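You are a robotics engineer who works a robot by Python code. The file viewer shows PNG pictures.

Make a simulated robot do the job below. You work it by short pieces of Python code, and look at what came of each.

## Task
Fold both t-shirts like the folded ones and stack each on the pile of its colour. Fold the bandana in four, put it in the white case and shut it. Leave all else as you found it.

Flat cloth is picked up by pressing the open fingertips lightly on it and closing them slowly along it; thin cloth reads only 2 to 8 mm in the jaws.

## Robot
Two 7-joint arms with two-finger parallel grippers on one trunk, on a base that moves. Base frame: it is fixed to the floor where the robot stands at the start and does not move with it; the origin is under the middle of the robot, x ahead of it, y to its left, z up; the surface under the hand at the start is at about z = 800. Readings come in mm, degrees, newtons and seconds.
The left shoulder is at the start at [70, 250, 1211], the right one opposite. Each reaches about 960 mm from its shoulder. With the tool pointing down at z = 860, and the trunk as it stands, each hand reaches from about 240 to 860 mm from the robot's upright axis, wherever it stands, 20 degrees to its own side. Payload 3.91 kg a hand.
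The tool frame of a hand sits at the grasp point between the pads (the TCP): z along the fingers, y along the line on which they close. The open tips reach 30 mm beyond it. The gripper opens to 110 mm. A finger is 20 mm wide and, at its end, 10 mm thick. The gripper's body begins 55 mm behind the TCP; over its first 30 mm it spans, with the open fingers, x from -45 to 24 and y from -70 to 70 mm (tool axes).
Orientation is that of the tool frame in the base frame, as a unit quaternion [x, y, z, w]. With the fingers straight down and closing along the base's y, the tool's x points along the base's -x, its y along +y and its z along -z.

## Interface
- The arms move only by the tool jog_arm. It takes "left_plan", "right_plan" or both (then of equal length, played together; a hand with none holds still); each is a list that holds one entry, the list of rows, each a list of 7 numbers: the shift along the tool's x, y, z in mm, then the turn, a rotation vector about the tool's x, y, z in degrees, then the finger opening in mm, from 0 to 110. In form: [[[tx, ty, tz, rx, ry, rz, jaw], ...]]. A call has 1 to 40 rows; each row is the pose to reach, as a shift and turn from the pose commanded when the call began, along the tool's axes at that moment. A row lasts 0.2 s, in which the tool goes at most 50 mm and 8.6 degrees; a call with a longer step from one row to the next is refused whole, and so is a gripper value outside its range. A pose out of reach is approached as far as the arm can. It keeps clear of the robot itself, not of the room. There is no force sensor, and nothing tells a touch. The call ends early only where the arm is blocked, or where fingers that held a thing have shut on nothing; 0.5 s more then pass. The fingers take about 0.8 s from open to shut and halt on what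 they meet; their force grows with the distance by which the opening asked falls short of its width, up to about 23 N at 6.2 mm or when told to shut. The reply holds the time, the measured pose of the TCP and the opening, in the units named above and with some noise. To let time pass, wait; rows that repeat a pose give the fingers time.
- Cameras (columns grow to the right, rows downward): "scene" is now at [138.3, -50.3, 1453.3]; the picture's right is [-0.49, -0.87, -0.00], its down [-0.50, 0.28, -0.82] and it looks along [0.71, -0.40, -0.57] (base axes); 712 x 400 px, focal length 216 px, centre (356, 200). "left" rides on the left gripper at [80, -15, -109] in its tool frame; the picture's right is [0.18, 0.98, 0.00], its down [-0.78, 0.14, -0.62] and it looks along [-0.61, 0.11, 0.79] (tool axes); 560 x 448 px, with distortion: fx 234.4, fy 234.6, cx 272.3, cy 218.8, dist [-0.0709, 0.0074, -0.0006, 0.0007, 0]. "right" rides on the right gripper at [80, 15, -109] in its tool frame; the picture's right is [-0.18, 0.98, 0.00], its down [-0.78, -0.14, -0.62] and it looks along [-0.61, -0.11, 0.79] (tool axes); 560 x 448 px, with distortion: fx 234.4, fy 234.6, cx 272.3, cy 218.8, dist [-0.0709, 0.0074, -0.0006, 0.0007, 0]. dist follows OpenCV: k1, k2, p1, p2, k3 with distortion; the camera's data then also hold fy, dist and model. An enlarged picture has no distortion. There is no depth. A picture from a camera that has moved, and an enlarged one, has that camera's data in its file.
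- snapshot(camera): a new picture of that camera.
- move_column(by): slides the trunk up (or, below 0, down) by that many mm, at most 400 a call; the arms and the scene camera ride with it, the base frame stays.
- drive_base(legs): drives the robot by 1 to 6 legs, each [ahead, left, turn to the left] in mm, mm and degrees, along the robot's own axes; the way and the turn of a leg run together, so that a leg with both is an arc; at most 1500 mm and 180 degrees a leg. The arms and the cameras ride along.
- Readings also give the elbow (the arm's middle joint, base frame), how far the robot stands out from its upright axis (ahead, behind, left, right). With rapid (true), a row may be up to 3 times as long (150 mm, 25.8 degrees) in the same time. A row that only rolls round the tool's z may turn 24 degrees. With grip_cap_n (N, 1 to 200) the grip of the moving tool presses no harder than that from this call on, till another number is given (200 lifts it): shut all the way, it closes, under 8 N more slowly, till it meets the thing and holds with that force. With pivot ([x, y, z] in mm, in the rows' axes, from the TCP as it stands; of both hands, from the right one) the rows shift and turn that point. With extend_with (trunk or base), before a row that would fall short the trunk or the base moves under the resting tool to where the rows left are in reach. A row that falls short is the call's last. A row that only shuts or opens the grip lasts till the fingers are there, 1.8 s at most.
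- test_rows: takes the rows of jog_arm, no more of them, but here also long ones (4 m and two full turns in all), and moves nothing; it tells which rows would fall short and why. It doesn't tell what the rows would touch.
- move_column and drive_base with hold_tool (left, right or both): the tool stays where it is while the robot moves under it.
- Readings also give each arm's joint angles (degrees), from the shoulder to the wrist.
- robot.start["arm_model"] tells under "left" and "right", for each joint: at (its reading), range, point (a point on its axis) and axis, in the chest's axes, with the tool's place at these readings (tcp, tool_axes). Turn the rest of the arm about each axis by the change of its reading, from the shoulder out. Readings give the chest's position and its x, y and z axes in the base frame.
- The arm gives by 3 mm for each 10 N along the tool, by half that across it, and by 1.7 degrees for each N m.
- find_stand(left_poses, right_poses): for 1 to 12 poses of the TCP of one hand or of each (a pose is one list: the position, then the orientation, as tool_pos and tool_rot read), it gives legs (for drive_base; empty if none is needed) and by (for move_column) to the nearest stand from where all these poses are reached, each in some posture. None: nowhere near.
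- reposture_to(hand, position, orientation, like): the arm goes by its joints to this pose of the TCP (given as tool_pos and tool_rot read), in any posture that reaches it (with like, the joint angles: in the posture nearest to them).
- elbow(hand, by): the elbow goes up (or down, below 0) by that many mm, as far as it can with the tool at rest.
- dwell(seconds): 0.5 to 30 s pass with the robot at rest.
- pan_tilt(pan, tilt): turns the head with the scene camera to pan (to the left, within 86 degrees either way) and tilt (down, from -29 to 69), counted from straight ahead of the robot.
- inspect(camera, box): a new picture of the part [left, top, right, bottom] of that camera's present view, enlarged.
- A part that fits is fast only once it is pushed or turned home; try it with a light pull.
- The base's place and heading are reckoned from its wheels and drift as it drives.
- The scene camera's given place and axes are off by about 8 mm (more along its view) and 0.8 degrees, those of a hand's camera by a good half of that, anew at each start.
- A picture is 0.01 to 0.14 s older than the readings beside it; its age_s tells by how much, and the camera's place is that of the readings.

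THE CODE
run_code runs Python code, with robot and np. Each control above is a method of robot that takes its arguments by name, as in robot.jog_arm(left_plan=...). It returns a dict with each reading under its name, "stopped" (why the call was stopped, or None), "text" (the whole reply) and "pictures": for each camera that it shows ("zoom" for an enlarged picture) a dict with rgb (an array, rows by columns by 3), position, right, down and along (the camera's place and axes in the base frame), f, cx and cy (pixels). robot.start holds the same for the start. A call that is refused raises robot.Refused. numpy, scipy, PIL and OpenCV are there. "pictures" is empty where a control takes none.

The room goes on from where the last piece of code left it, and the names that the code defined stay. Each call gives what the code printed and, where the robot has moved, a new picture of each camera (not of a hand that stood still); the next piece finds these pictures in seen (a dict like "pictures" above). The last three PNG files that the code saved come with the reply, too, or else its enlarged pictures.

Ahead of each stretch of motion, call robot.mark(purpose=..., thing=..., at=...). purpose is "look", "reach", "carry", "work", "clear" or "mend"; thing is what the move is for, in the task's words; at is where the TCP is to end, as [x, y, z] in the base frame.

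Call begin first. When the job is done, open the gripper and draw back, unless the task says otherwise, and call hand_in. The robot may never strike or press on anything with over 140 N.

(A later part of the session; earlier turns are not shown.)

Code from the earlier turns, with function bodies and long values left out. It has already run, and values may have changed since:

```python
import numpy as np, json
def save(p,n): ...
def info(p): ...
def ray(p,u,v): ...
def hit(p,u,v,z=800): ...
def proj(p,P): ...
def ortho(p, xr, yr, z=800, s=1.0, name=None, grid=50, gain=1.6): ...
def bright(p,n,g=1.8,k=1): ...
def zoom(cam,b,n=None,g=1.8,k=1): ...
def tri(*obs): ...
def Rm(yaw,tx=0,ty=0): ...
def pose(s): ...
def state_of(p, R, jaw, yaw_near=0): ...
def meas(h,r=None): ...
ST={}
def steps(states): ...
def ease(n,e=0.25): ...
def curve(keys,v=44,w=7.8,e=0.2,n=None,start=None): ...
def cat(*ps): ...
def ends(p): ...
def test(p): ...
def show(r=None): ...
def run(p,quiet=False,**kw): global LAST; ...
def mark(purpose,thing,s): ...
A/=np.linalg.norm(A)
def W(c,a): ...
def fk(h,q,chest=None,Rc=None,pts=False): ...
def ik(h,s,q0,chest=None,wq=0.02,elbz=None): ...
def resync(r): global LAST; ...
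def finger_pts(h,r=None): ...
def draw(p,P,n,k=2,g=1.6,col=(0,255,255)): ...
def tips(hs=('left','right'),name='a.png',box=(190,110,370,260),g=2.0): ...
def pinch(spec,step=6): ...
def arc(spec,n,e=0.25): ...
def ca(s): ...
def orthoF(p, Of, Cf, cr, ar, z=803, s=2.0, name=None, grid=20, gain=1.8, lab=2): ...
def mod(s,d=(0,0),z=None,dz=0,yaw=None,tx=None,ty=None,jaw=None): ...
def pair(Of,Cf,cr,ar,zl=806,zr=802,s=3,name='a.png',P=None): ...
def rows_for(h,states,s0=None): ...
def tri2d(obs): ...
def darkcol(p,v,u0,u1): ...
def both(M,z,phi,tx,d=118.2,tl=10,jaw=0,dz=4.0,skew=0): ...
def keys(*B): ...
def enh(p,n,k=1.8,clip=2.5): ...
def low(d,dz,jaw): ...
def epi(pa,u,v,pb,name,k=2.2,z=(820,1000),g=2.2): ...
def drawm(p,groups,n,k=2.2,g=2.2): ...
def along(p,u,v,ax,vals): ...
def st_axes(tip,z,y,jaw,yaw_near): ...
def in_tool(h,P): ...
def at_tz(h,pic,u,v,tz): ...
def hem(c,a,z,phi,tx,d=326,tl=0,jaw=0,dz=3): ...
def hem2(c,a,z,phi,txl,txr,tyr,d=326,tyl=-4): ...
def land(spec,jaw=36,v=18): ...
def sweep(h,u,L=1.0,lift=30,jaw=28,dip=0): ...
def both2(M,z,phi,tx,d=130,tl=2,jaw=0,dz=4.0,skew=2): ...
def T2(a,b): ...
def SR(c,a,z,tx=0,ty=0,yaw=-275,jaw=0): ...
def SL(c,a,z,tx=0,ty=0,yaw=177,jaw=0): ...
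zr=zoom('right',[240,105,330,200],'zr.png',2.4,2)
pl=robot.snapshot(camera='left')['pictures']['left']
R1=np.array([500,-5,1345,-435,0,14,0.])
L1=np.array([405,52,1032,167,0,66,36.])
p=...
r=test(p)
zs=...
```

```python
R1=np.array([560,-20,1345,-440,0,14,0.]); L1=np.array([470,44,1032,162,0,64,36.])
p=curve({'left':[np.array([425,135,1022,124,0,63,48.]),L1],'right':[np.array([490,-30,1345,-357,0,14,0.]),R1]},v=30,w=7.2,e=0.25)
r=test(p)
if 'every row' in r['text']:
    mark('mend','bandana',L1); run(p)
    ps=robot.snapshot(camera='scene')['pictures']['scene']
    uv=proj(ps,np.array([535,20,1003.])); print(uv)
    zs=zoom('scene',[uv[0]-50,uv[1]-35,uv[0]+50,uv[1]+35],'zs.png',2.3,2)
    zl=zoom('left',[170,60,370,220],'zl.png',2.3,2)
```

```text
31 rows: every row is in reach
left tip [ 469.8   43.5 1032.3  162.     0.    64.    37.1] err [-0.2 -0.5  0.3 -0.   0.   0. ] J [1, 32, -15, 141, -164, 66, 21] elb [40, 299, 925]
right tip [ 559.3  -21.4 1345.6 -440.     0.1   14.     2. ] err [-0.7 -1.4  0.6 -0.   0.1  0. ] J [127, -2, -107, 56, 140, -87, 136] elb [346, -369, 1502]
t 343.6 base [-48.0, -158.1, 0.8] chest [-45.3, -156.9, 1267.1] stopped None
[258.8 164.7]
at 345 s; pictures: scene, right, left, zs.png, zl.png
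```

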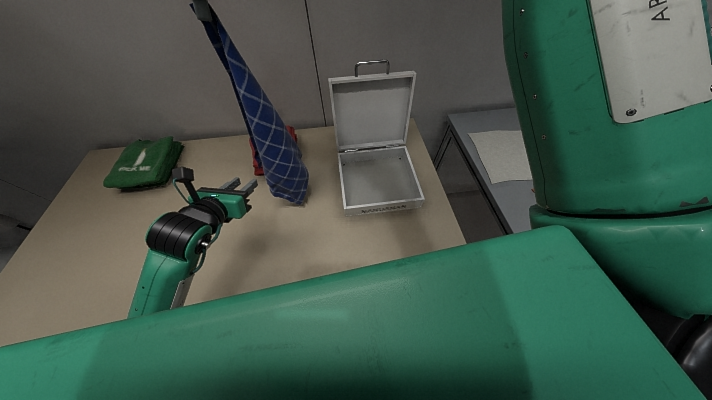

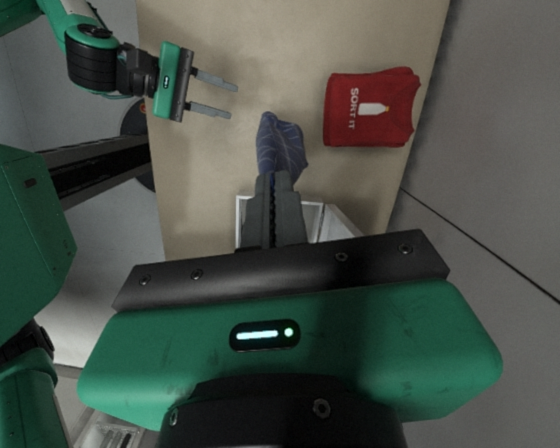

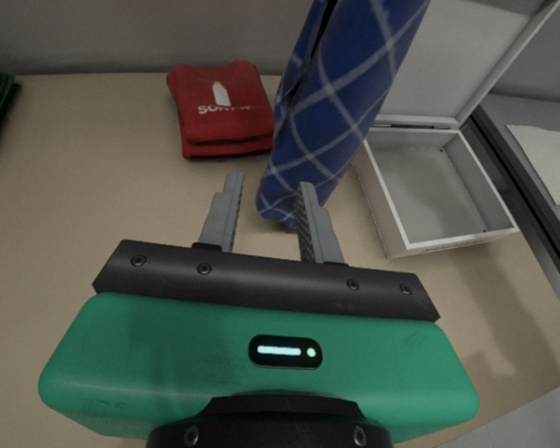

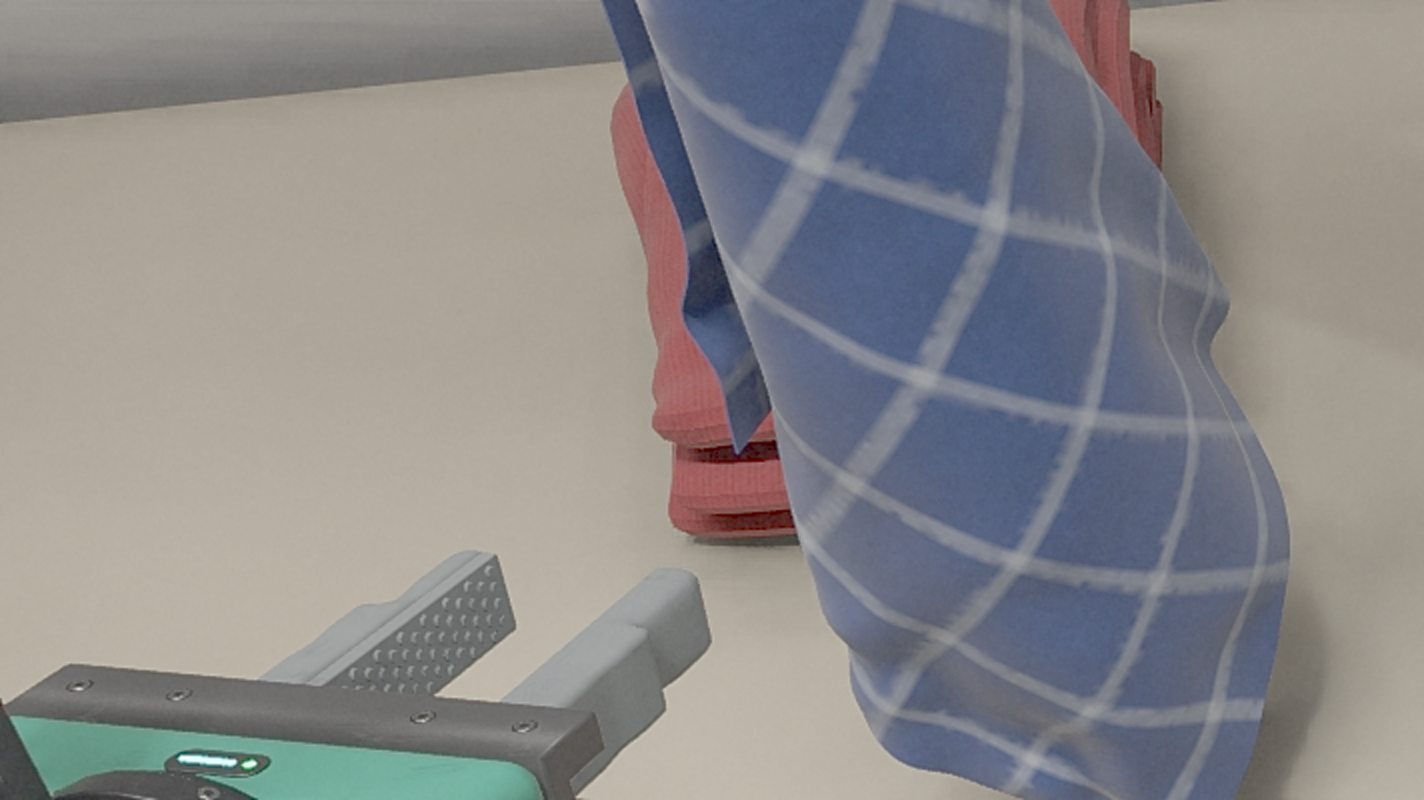

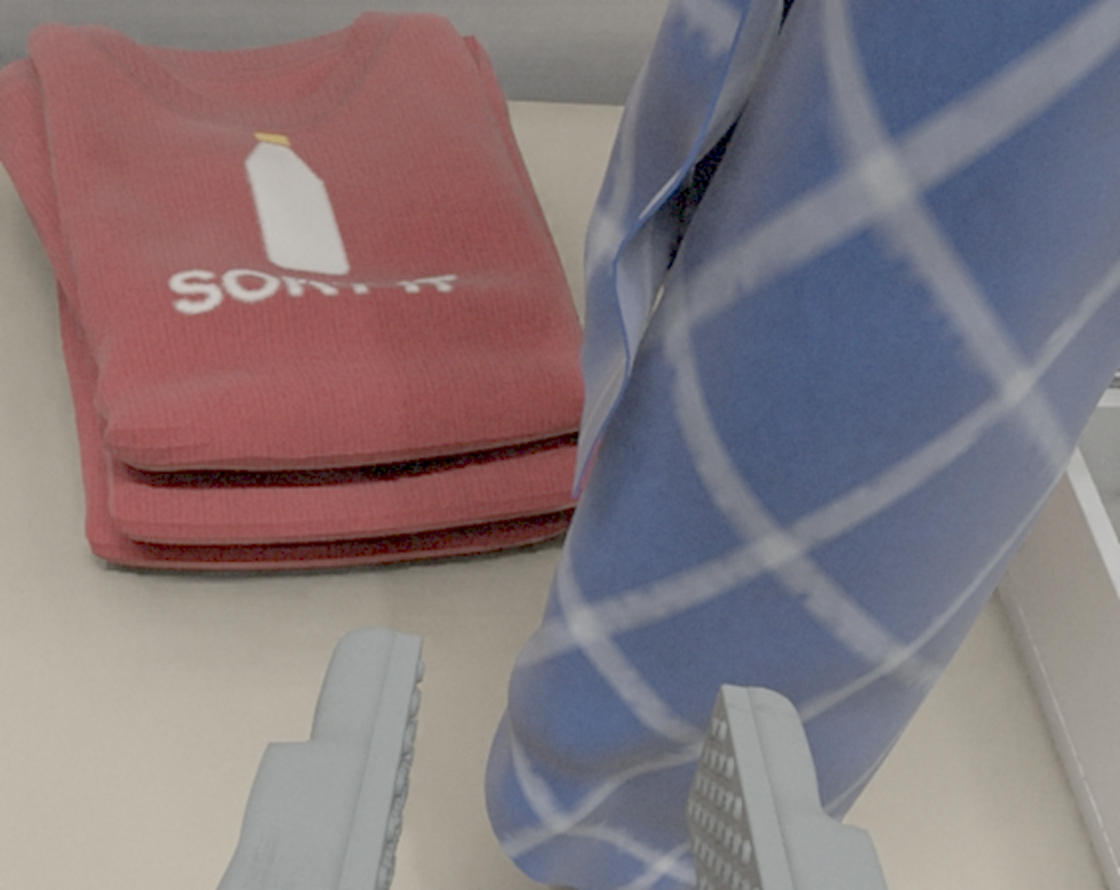

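```python
zr=zoom('right',[240,100,330,180],'zr.png',2.4,2)
def T3(a,b): return tri((zs,a[0]/2,a[1]/2),(zl,b[0]/2,b[1]/2))
X,res=T3((737,452),(575,500)); print('K1',X,res,np.round(proj(zr,X)*2))
for n,a,b in[('s1',(725,385),(612,405)),('bump',(683,305),(617,262)),('s2',(688,238),(645,215)),('roll x1',(815,163),(885,183)),('roll x2',(745,290),(675,325)),('roll x3',(920,378),(778,548)),('roll x4',(850,480),(585,628))]:
    Y=T3(a,b); print(n,Y,np.round(proj(zr,Y[0])*2))
m=meas('left'); P,R=pose(m)
Xa,_=T3((496,555),(421,637)); print(R.T@(Xa-P))
```

```text
K1 [535.7  21.  991.2] [3.8, 3.8] [386. 193.]
s1 (array([ 538.8,   16.9, 1011.2]), [3.2, 3.2]) [397. 219.]
bump (array([ 544.4,   18.9, 1034.3]), [3.4, 3.4]) [423. 209.]
s2 (array([ 553.5,   14. , 1040.8]), [1.0, 1.0]) [475. 241.]
roll x1 (array([ 552.4,  -21.7, 1052.7]), [5.9, 5.9]) [464. 473.]
roll x2 (array([ 549.3,    6.2, 1024.6]), [1.8, 1.8]) [453. 287.]
roll x3 (array([540.9, -23.9, 985.5]), [8.2, 8.2]) [415. 447.]
roll x4 (array([549.6,   7.3, 946.6]), [4.8, 4.8]) [467. 265.]
[ -3.4 -21.2  41.5]
at 345 s; pictures: zr.png
```

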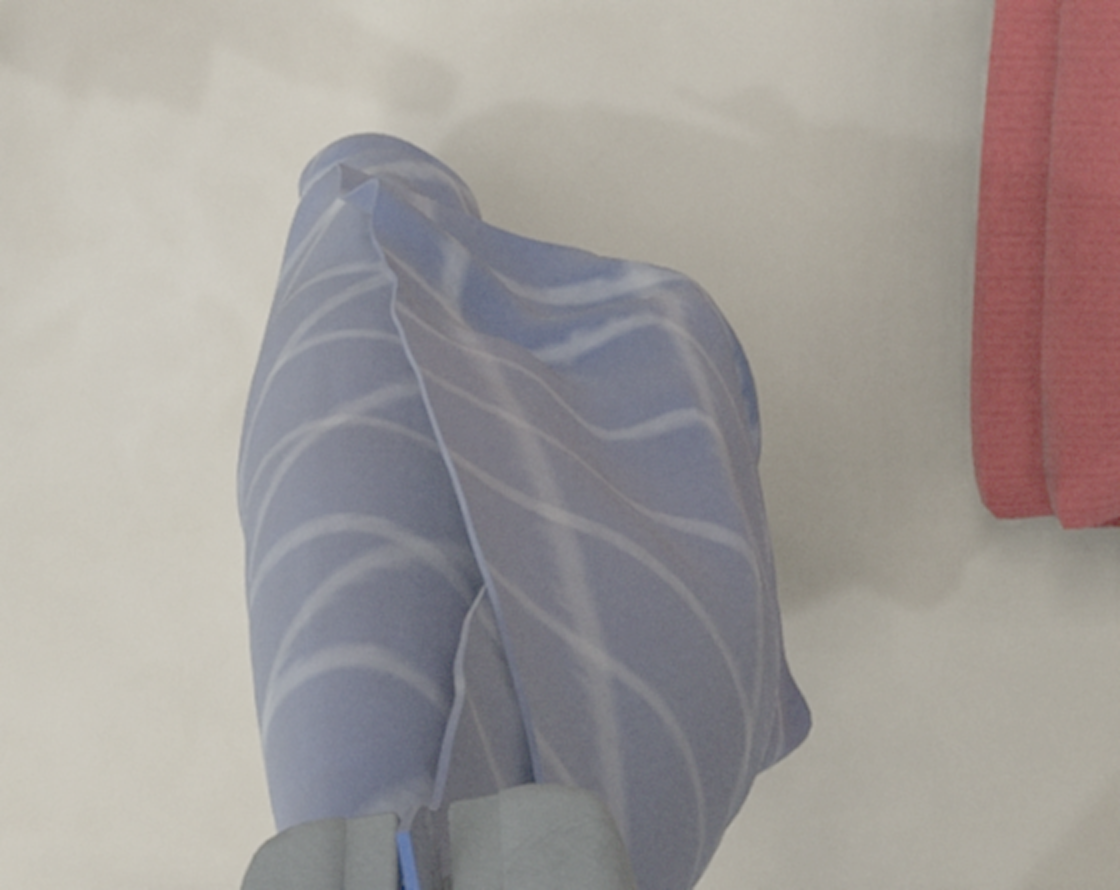

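```python
zr2=zoom('right',[205,70,295,142],'zr2.png',2.2,2)
print('L+R',tri((zl,575/2,500/2),(zr,340/2,165/2)),'S+R',tri((zs,737/2,452/2),(zr,340/2,165/2)))
print('bump L+R',tri((zl,617/2,262/2),(zr,377/2,180/2)))
for a in((10,-18.5,30),(10,18.5,30),(-10,-18.5,30),(-10,18.5,30)):
    Q=P+R@np.array(a); print(a,np.round(Q),'zr2',np.round(proj(zr2,Q)*2),'zl',np.round(proj(zl,Q)*2),'zs',np.round(proj(zs,Q)*2))
```

```text
L+R (array([ 528.3,   25.4, 1005.6]), [0.2, 0.2]) S+R (array([528.5,  22.8, 992.3]), [3.1, 3.1])
bump L+R (array([ 537.3,   23.3, 1044.5]), [0.0, 0.0])
(10, -18.5, 30) [ 480.   60. 1041.] zr2 [399. 305.] zl [443. 622.] zs [465. 505.]
(10, 18.5, 30) [ 468.   25. 1041.] zr2 [339. 563.] zl [736. 670.] zs [624. 521.]
(-10, -18.5, 30) [ 471.   62. 1023.] zr2 [366. 295.] zl [425. 759.] zs [486. 585.]
(-10, 18.5, 30) [ 460.   27. 1023.] zr2 [310. 545.] zl [698. 800.] zs [643. 600.]
at 345 s; pictures: zr2.png
```

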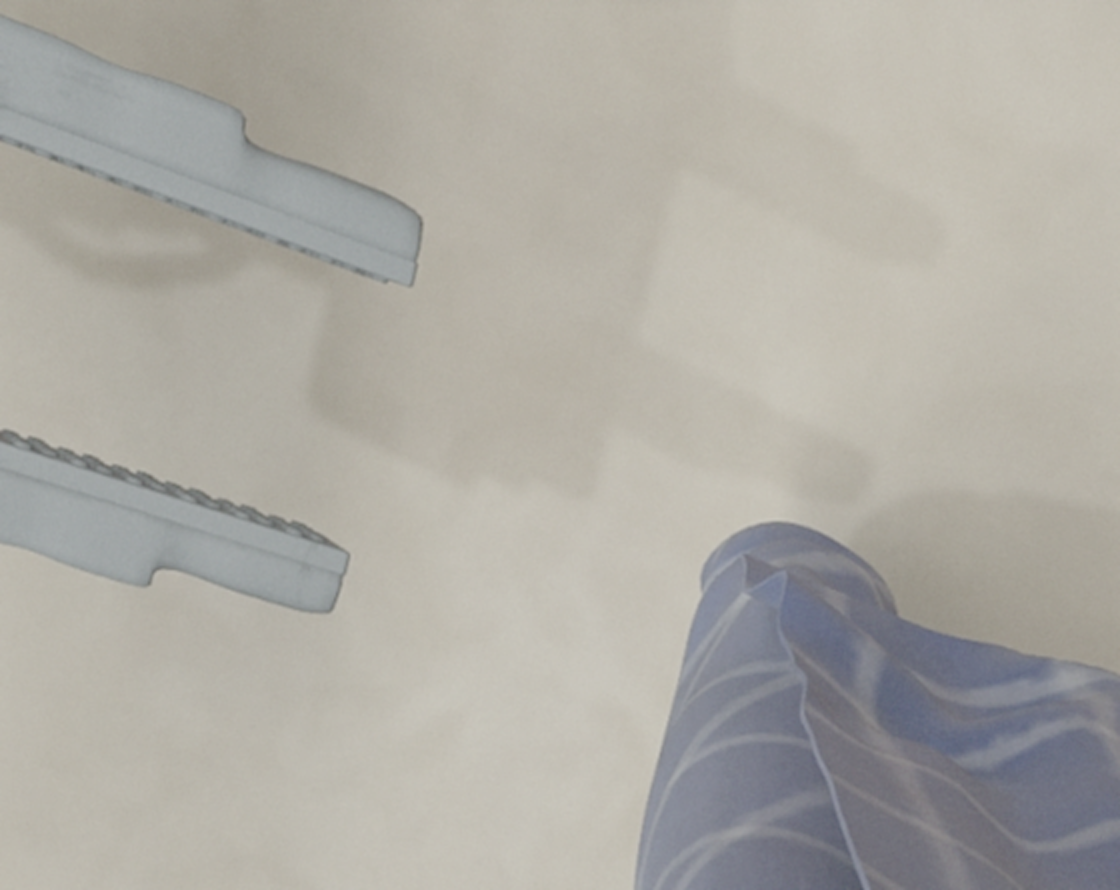

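```python
L2=np.array([549,22,1014,159,0,68,25.])
p=curve({'left':[np.array([510,36,1026,159,0,67,26.]),L2]},v=18,e=0.35)
r=test(p)
if 'every row' in r['text']:
    mark('mend','bandana',L2); run(p)
    zr2=zoom('right',[235,90,305,146],'zr2.png',2.2,1.6)
    zl=zoom('left',[200,110,360,238],'zl.png',2.3,1.6)
    zs=zoom('scene',[uv[0]-35,uv[1]-25,uv[0]+35,uv[1]+25],'zs.png',2.3,1.5)
```

```text
8 rows: every row is in reach
left tip [ 549.7   22.  1013.5  158.8   -0.2   68.    25.4] err [ 0.7  0.  -0.5 -0.2 -0.2 -0. ] J [8, 28, -19, 128, -162, 55, 16] elb [87, 276, 918]
right tip [ 559.6  -20.8 1345.7 -439.9    0.1   14.     2. ] err [-0.4 -0.8  0.7  0.1  0.1  0. ] J [127, -2, -107, 56, 140, -87, 136] elb [346, -369, 1502]
t 347.1 base [-48.0, -158.1, 0.8] chest [-44.8, -156.7, 1267.1] stopped None
at 348 s; pictures: scene, left, zr2.png, zl.png, zs.png
```

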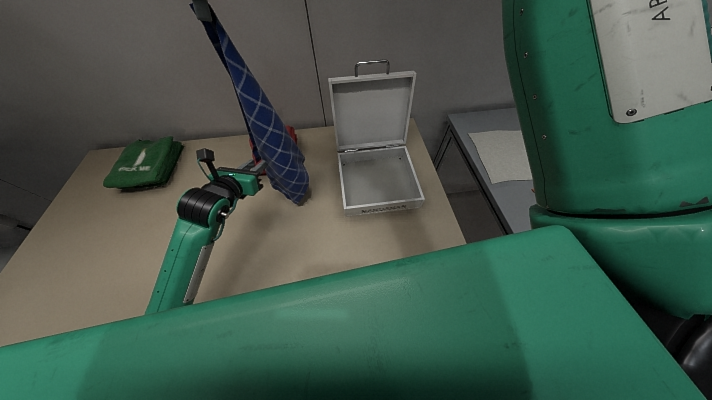

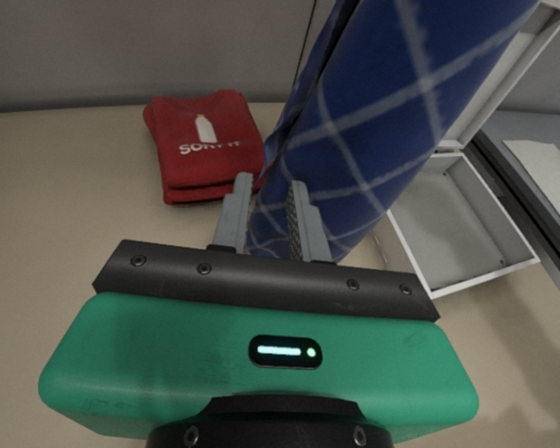

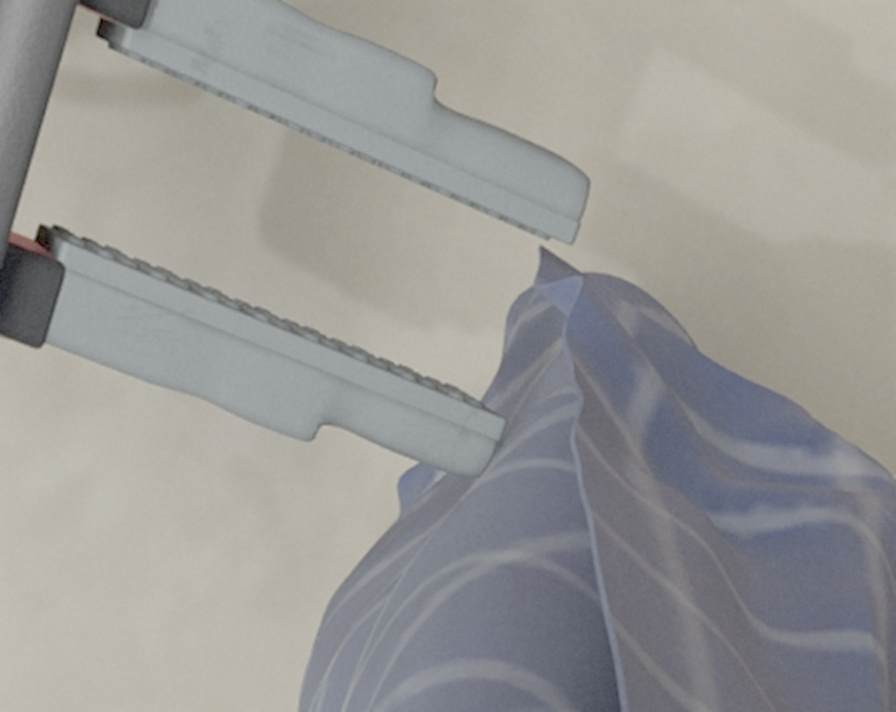

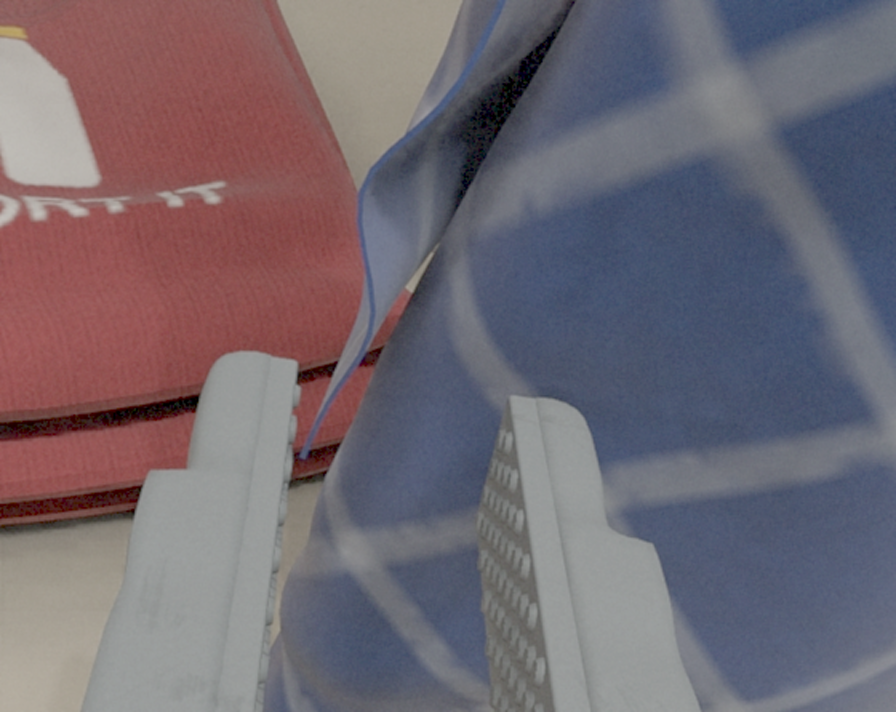

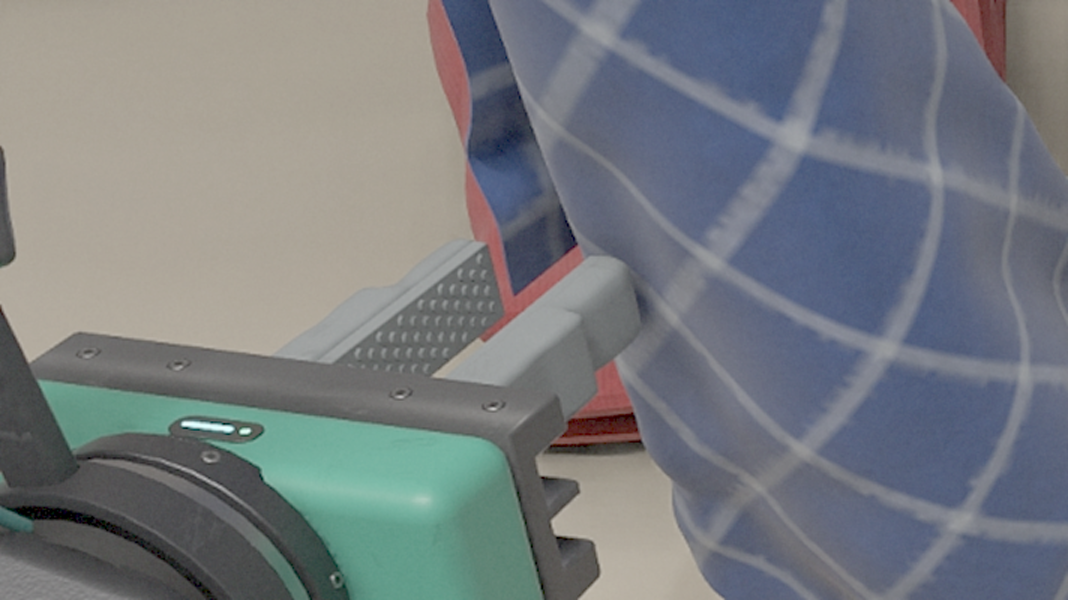

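```python
n=np.array([0.36,0.93]); f=np.array([0.93,-0.36])
L3=mod(ST['left'],n*16+f*2)
p=curve({'left':[mod(ST['left'],n*9-f*2),L3]},v=7,e=0.3)
mark('mend','bandana',L3); run(p)
zr2=zoom('right',[235,90,305,146],'zr2.png',2.2,1.6)
zl=zoom('left',[200,110,360,238],'zl.png',2.3,1.6)
zs=zoom('scene',[uv[0]-35,uv[1]-25,uv[0]+35,uv[1]+25],'zs.png',2.3,1.5)
```

```text
left tip [ 556.5   35.4 1014.1  158.8   -0.1   68.1   25.4] err [-0.1 -0.8  0.1 -0.2 -0.1  0.1] J [9, 30, -17, 126, -160, 54, 15] elb [89, 286, 924]
right tip [ 559.7  -20.9 1345.6 -439.9    0.1   14.     2. ] err [-0.3 -0.9  0.6  0.1  0.1  0. ] J [127, -2, -107, 56, 140, -87, 136] elb [346, -369, 1502]
t 349.6 base [-48.0, -158.1, 0.8] chest [-44.8, -156.6, 1267.1] stopped None
at 350 s; pictures: scene, left, zr2.png, zl.png, zs.png
```

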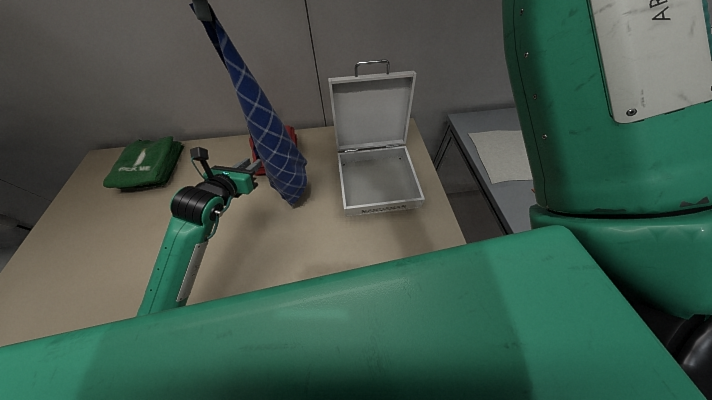

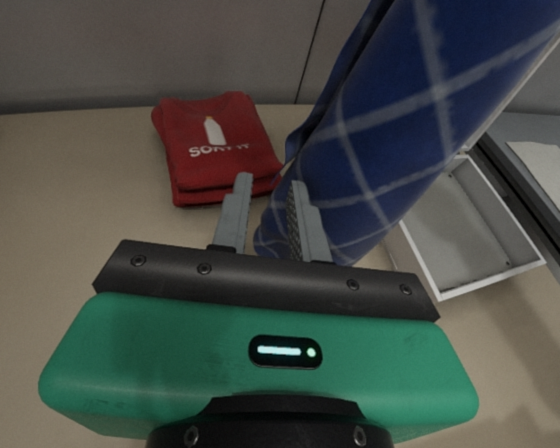

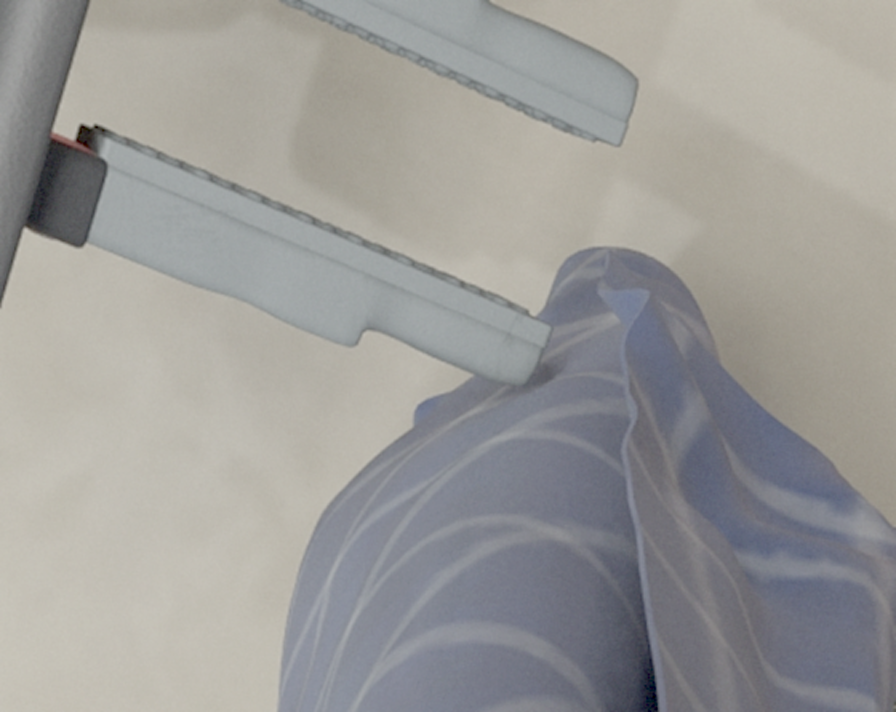

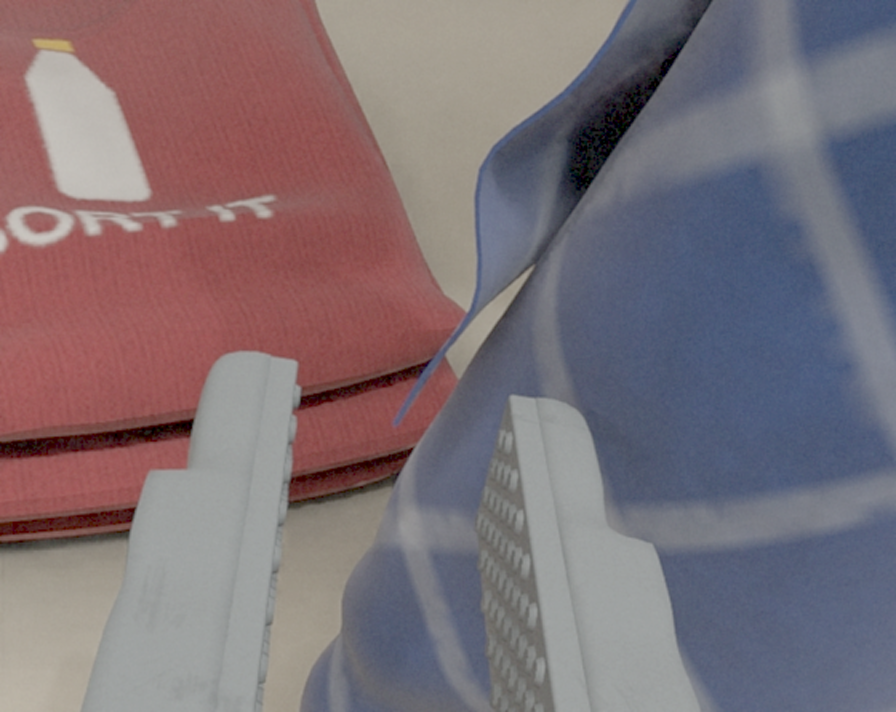

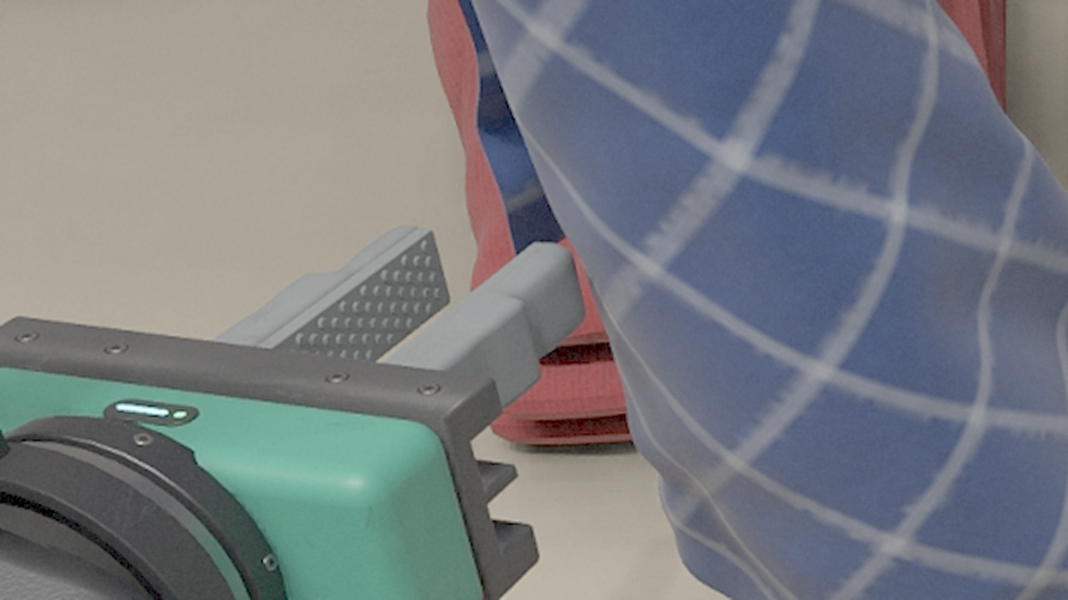

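```python
L4=mod(ST['left'],-n*6+f*3,dz=33)
p=curve({'left':[mod(ST['left'],-n*5,dz=14),L4]},v=9,e=0.3)
mark('mend','bandana',L4); run(p)
zr2=zoom('right',[235,90,305,146],'zr2.png',2.2,1.6)
zl=zoom('left',[200,110,360,238],'zl.png',2.3,1.6)
zs=zoom('scene',[uv[0]-35,uv[1]-32,uv[0]+35,uv[1]+18],'zs.png',2.3,1.5)
```

```text
left tip [ 556.7   29.4 1047.   158.8   -0.1   68.1   25.4] err [-0.5 -0.1 -0.  -0.2 -0.1  0.1] J [13, 29, -18, 129, -159, 60, 16] elb [112, 285, 929]
right tip [ 559.7  -20.7 1345.6 -439.9    0.1   14.     2. ] err [-0.3 -0.7  0.6  0.1  0.1  0. ] J [127, -2, -107, 56, 140, -87, 136] elb [346, -369, 1503]
t 351.5 base [-48.0, -158.1, 0.8] chest [-44.7, -156.5, 1267.5] stopped None
at 353 s; pictures: scene, left, zr2.png, zl.png, zs.png
```

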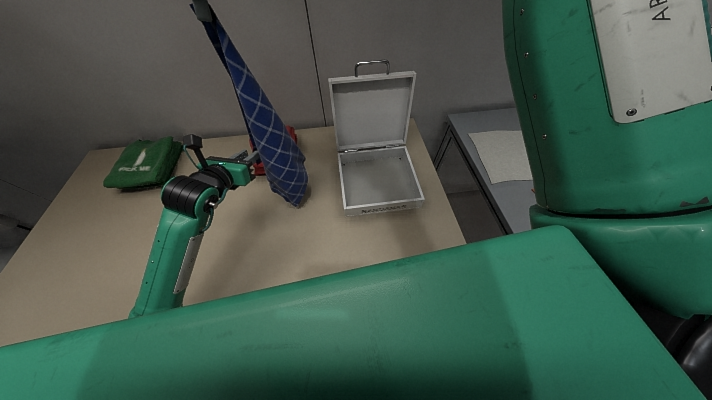

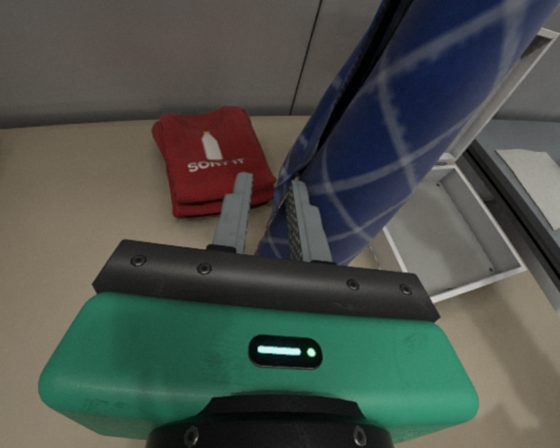

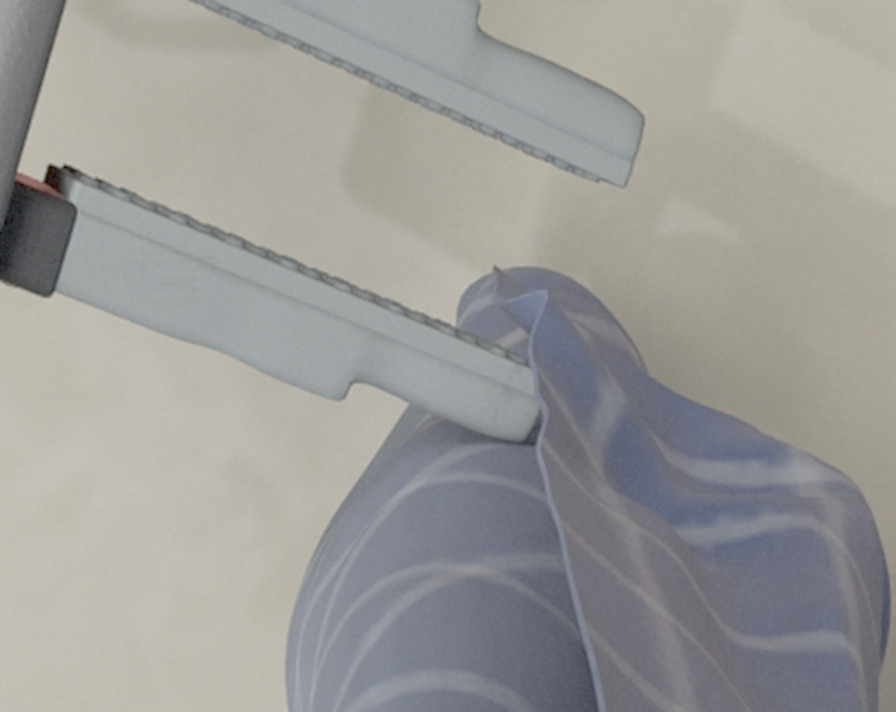

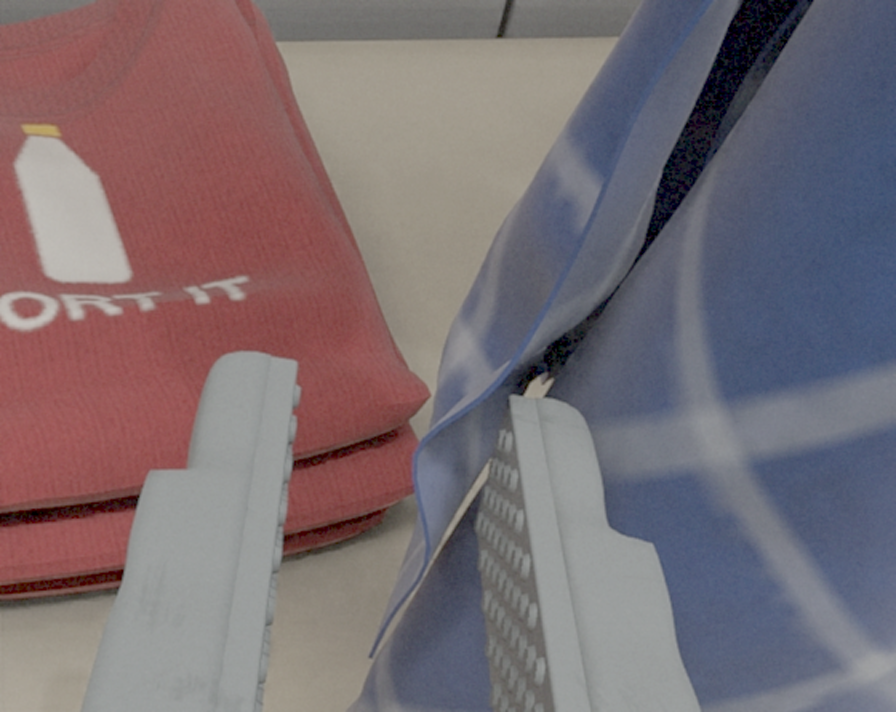

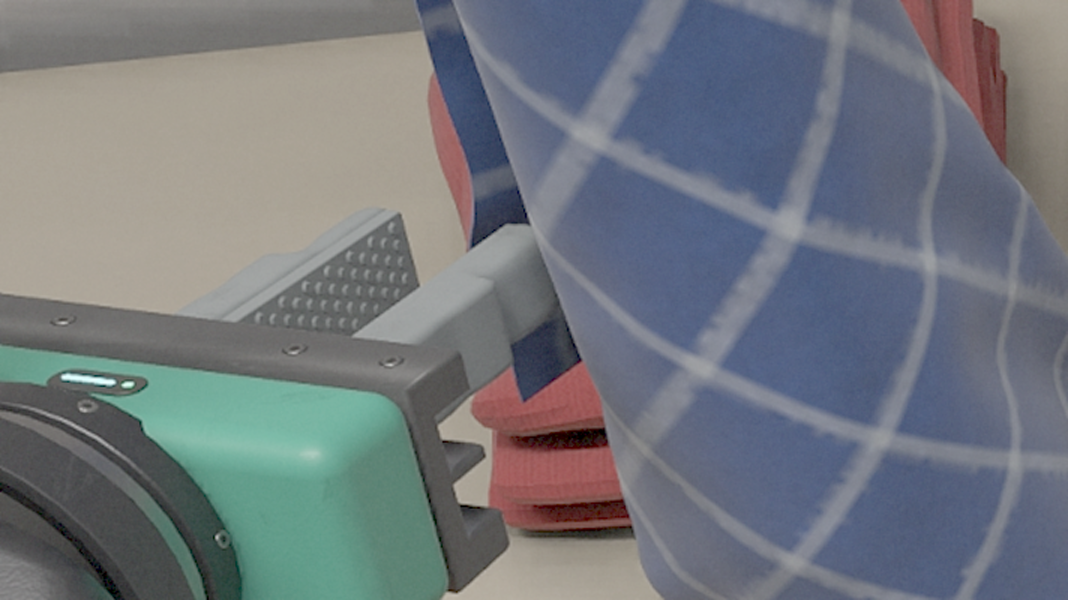

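```python
X,res=tri((zl,373/1.6,657/1.6),(zr2,497/1.6,267/1.6)); P,R=pose(meas('left')); print(X,res,R.T@(X-P))
L5=mod(ST['left'],n*3+f*7,z=1015)
p=curve({'left':[mod(ST['left'],n*2+f*4,z=1033),L5]},v=8,e=0.3)
mark('mend','bandana',L5); run(p)
zr2=zoom('right',[235,90,305,146],'zr2.png',2.2,1.6)
zl=zoom('left',[200,110,360,238],'zl.png',2.3,1.6)
zs=zoom('scene',[uv[0]-35,uv[1]-32,uv[0]+35,uv[1]+18],'zs.png',2.3,1.5)
```

```text
[ 545.5   31.7 1008.9] [0.6, 0.6] [-39.6   1.8  33.8]
left tip [ 565.3   29.6 1015.2  158.8   -0.2   68.    25.4] err [ 0.5 -0.2  0.2 -0.2 -0.2 -0. ] J [10, 29, -18, 125, -160, 54, 15] elb [98, 281, 924]
right tip [ 559.8  -20.8 1345.6 -439.9    0.1   14.     2. ] err [-0.2 -0.8  0.6  0.1  0.1  0. ] J [127, -2, -107, 56, 140, -87, 136] elb [346, -369, 1503]
t 354.3 base [-48.0, -158.1, 0.8] chest [-44.7, -156.6, 1267.5] stopped None
at 355 s; pictures: scene, left, zr2.png, zl.png, zs.png
```

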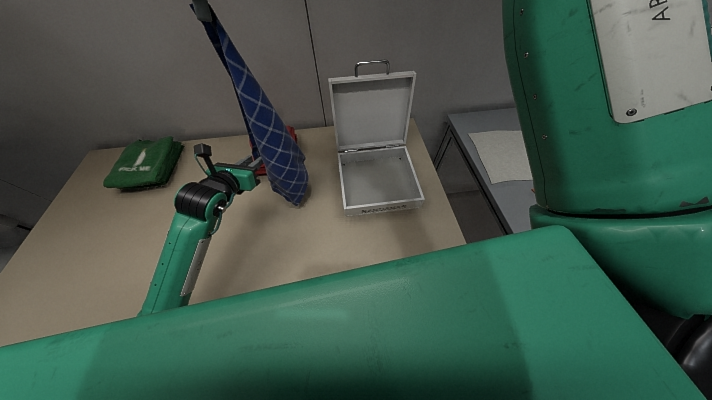

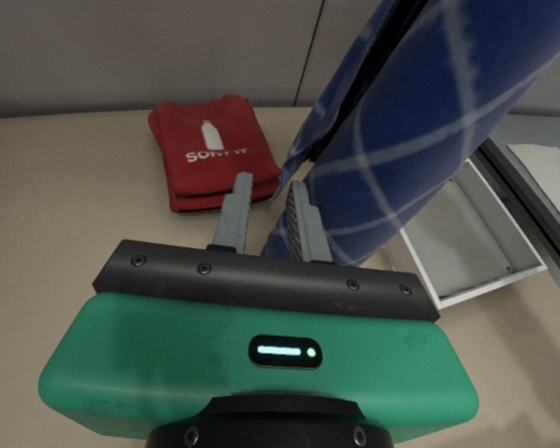

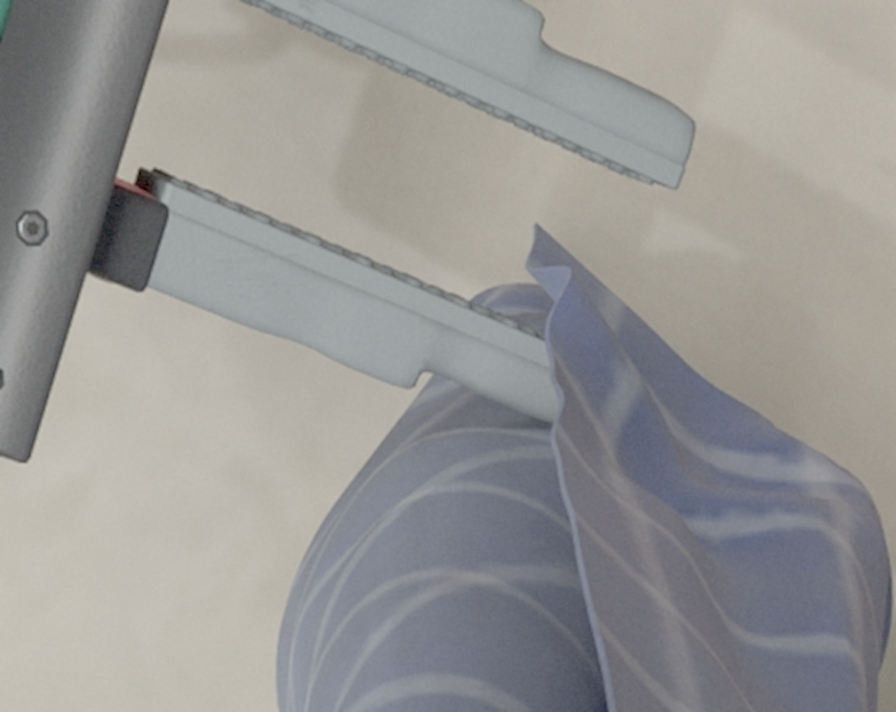

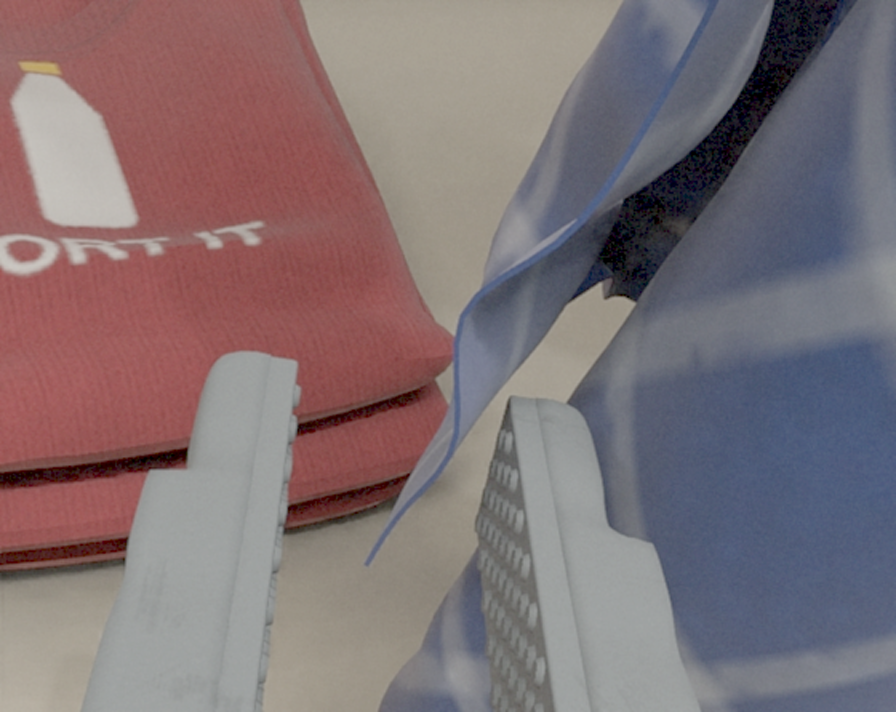

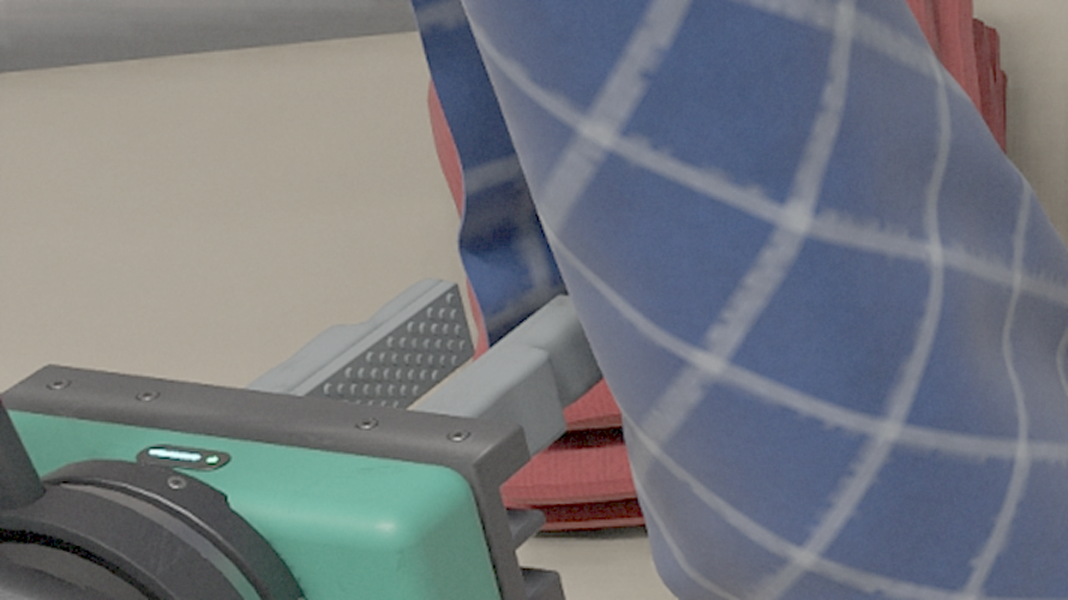

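```python
X,res=tri((zl,367/1.6,565/1.6),(zr2,537/1.6,224/1.6)); P,R=pose(meas('left')); print(X,res,R.T@(X-P))
s=ST['left']
p={'left':np.array([mod(s,-n*1+f*2,jaw=17),mod(s,-n*3+f*4,jaw=8),mod(s,-n*4+f*4,jaw=0),mod(s,-n*4+f*4,jaw=0)])}
mark('mend','bandana',p['left'][-1]); run(p)
zr2=zoom('right',[235,90,305,146],'zr2.png',2.2,1.6)
zl=zoom('left',[200,110,360,238],'zl.png',2.3,1.6)
```

```text
[ 551.9   38.1 1008.3] [0.2, 0.2] [-12.3  -3.1  18.2]
left tip [ 567.2   24.6 1014.8  158.9    0.2   67.8    2. ] err [ 0.1  0.  -0.2 -0.1  0.2 -0.2] J [11, 28, -19, 125, -161, 55, 15] elb [102, 276, 922]
right tip [ 559.7  -20.8 1345.6 -439.9    0.1   14.     2. ] err [-0.3 -0.8  0.6  0.1  0.1  0. ] J [127, -2, -107, 56, 140, -87, 136] elb [346, -369, 1503]
t 360.5 base [-48.0, -158.1, 0.8] chest [-44.7, -156.6, 1267.5] stopped None
at 361 s; pictures: scene, left, zr2.png, zl.png
```

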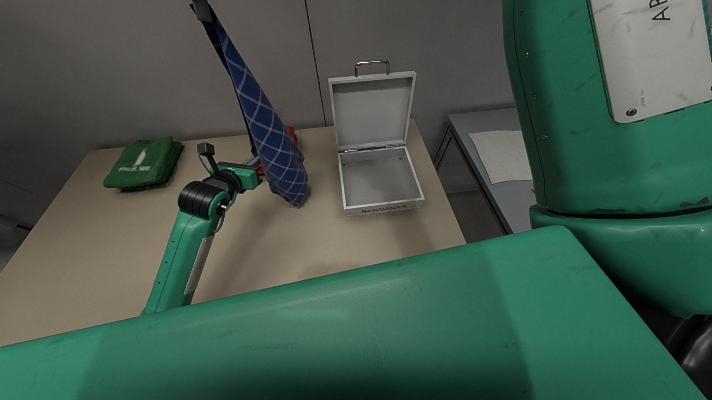

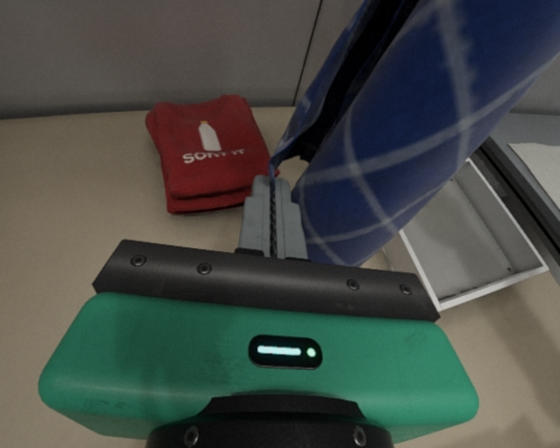

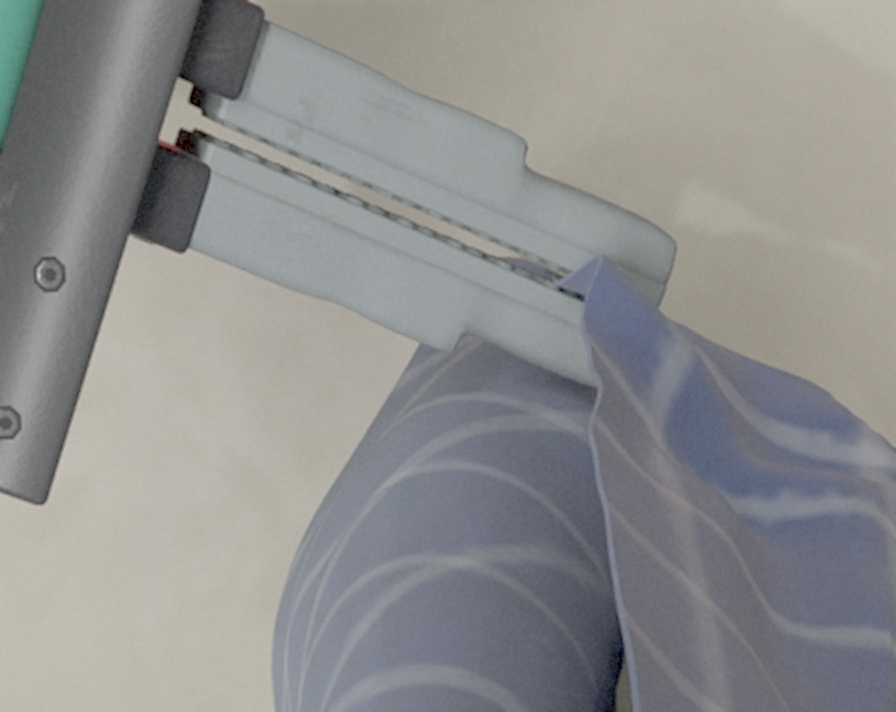

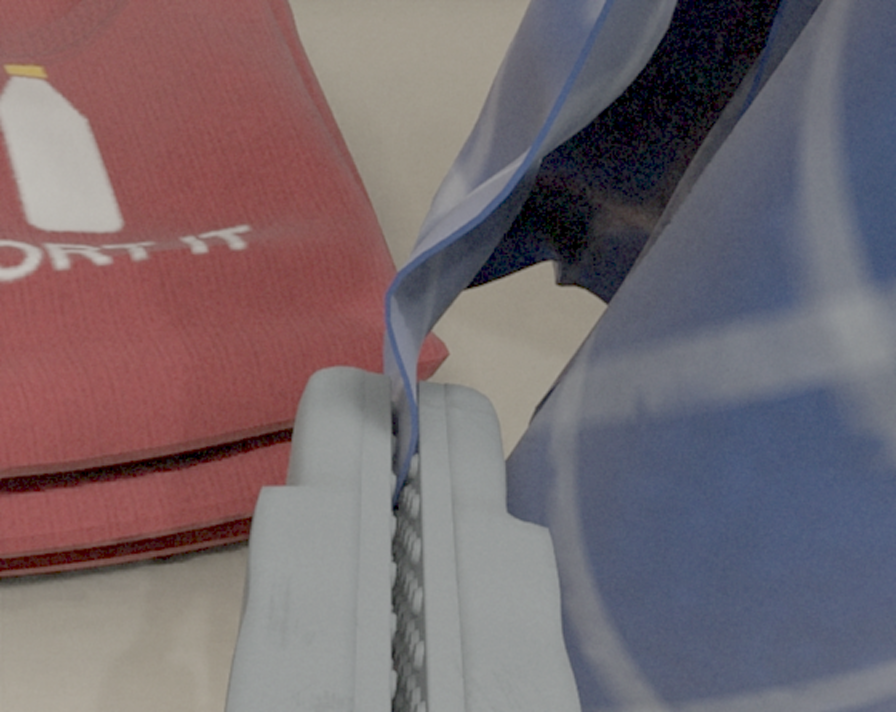

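```python
L0=ST['left'].copy(); R0=ST['right'].copy()
M0=(L0[:3]+R0[:3])/2; d0=L0[:3]-R0[:3]; print(np.linalg.norm(d0))
M1=np.r_[W(135,120),1195]; D=342; d1=np.r_[A,0]*D; print(M1)
L1=np.r_[M1+d1/2,85.3,0,16,0]; R1=np.r_[M1-d1/2,-274.7,0,-16,0]
KL=[];KR=[]
for f,g,gl in((0.2,0.33,0.35),(0.45,0.66,0.7),(0.75,0.92,0.93),(1,1,1)):
    d=d0*(1-f)+d1*f; d*= (333*(1-f)+D*f-18*np.sin(np.pi*f))/np.linalg.norm(d)
    M=M0+(M1-M0)*f
    l=np.r_[M+d/2,L0[3:]+(L1-L0)[3:]*f]; l[3]=L0[3]+(L1-L0)[3]*gl
    r_=np.r_[M-d/2,R0[3:]+(R1-R0)[3:]*f]; r_[3]=R0[3]+(R1-R0)[3]*g
    KL.append(l); KR.append(r_)
p=curve({'left':KL,'right':KR},v=28,w=7.5,e=0.25)
r=test(p); print(np.round(KL)); print(np.round(KR))
```

```text
333.0776883851574
[ 589.3   34.8 1195. ]
31 rows: every row is in reach
[[ 575.   68. 1032.  133.    0.   58.    0.]
 [ 585.  128. 1073.  107.    0.   45.    0.]
 [ 596.  182. 1143.   90.    0.   29.    0.]
 [ 603.  205. 1195.   85.    0.   16.    0.]]
[[ 562.  -50. 1334. -385.    0.    8.    0.]
 [ 565.  -95. 1301. -331.    0.    0.    0.]
 [ 570. -129. 1239. -288.    0.   -8.    0.]
 [ 575. -136. 1195. -275.    0.  -16.    0.]]
at 361 s; pictures: scene
```

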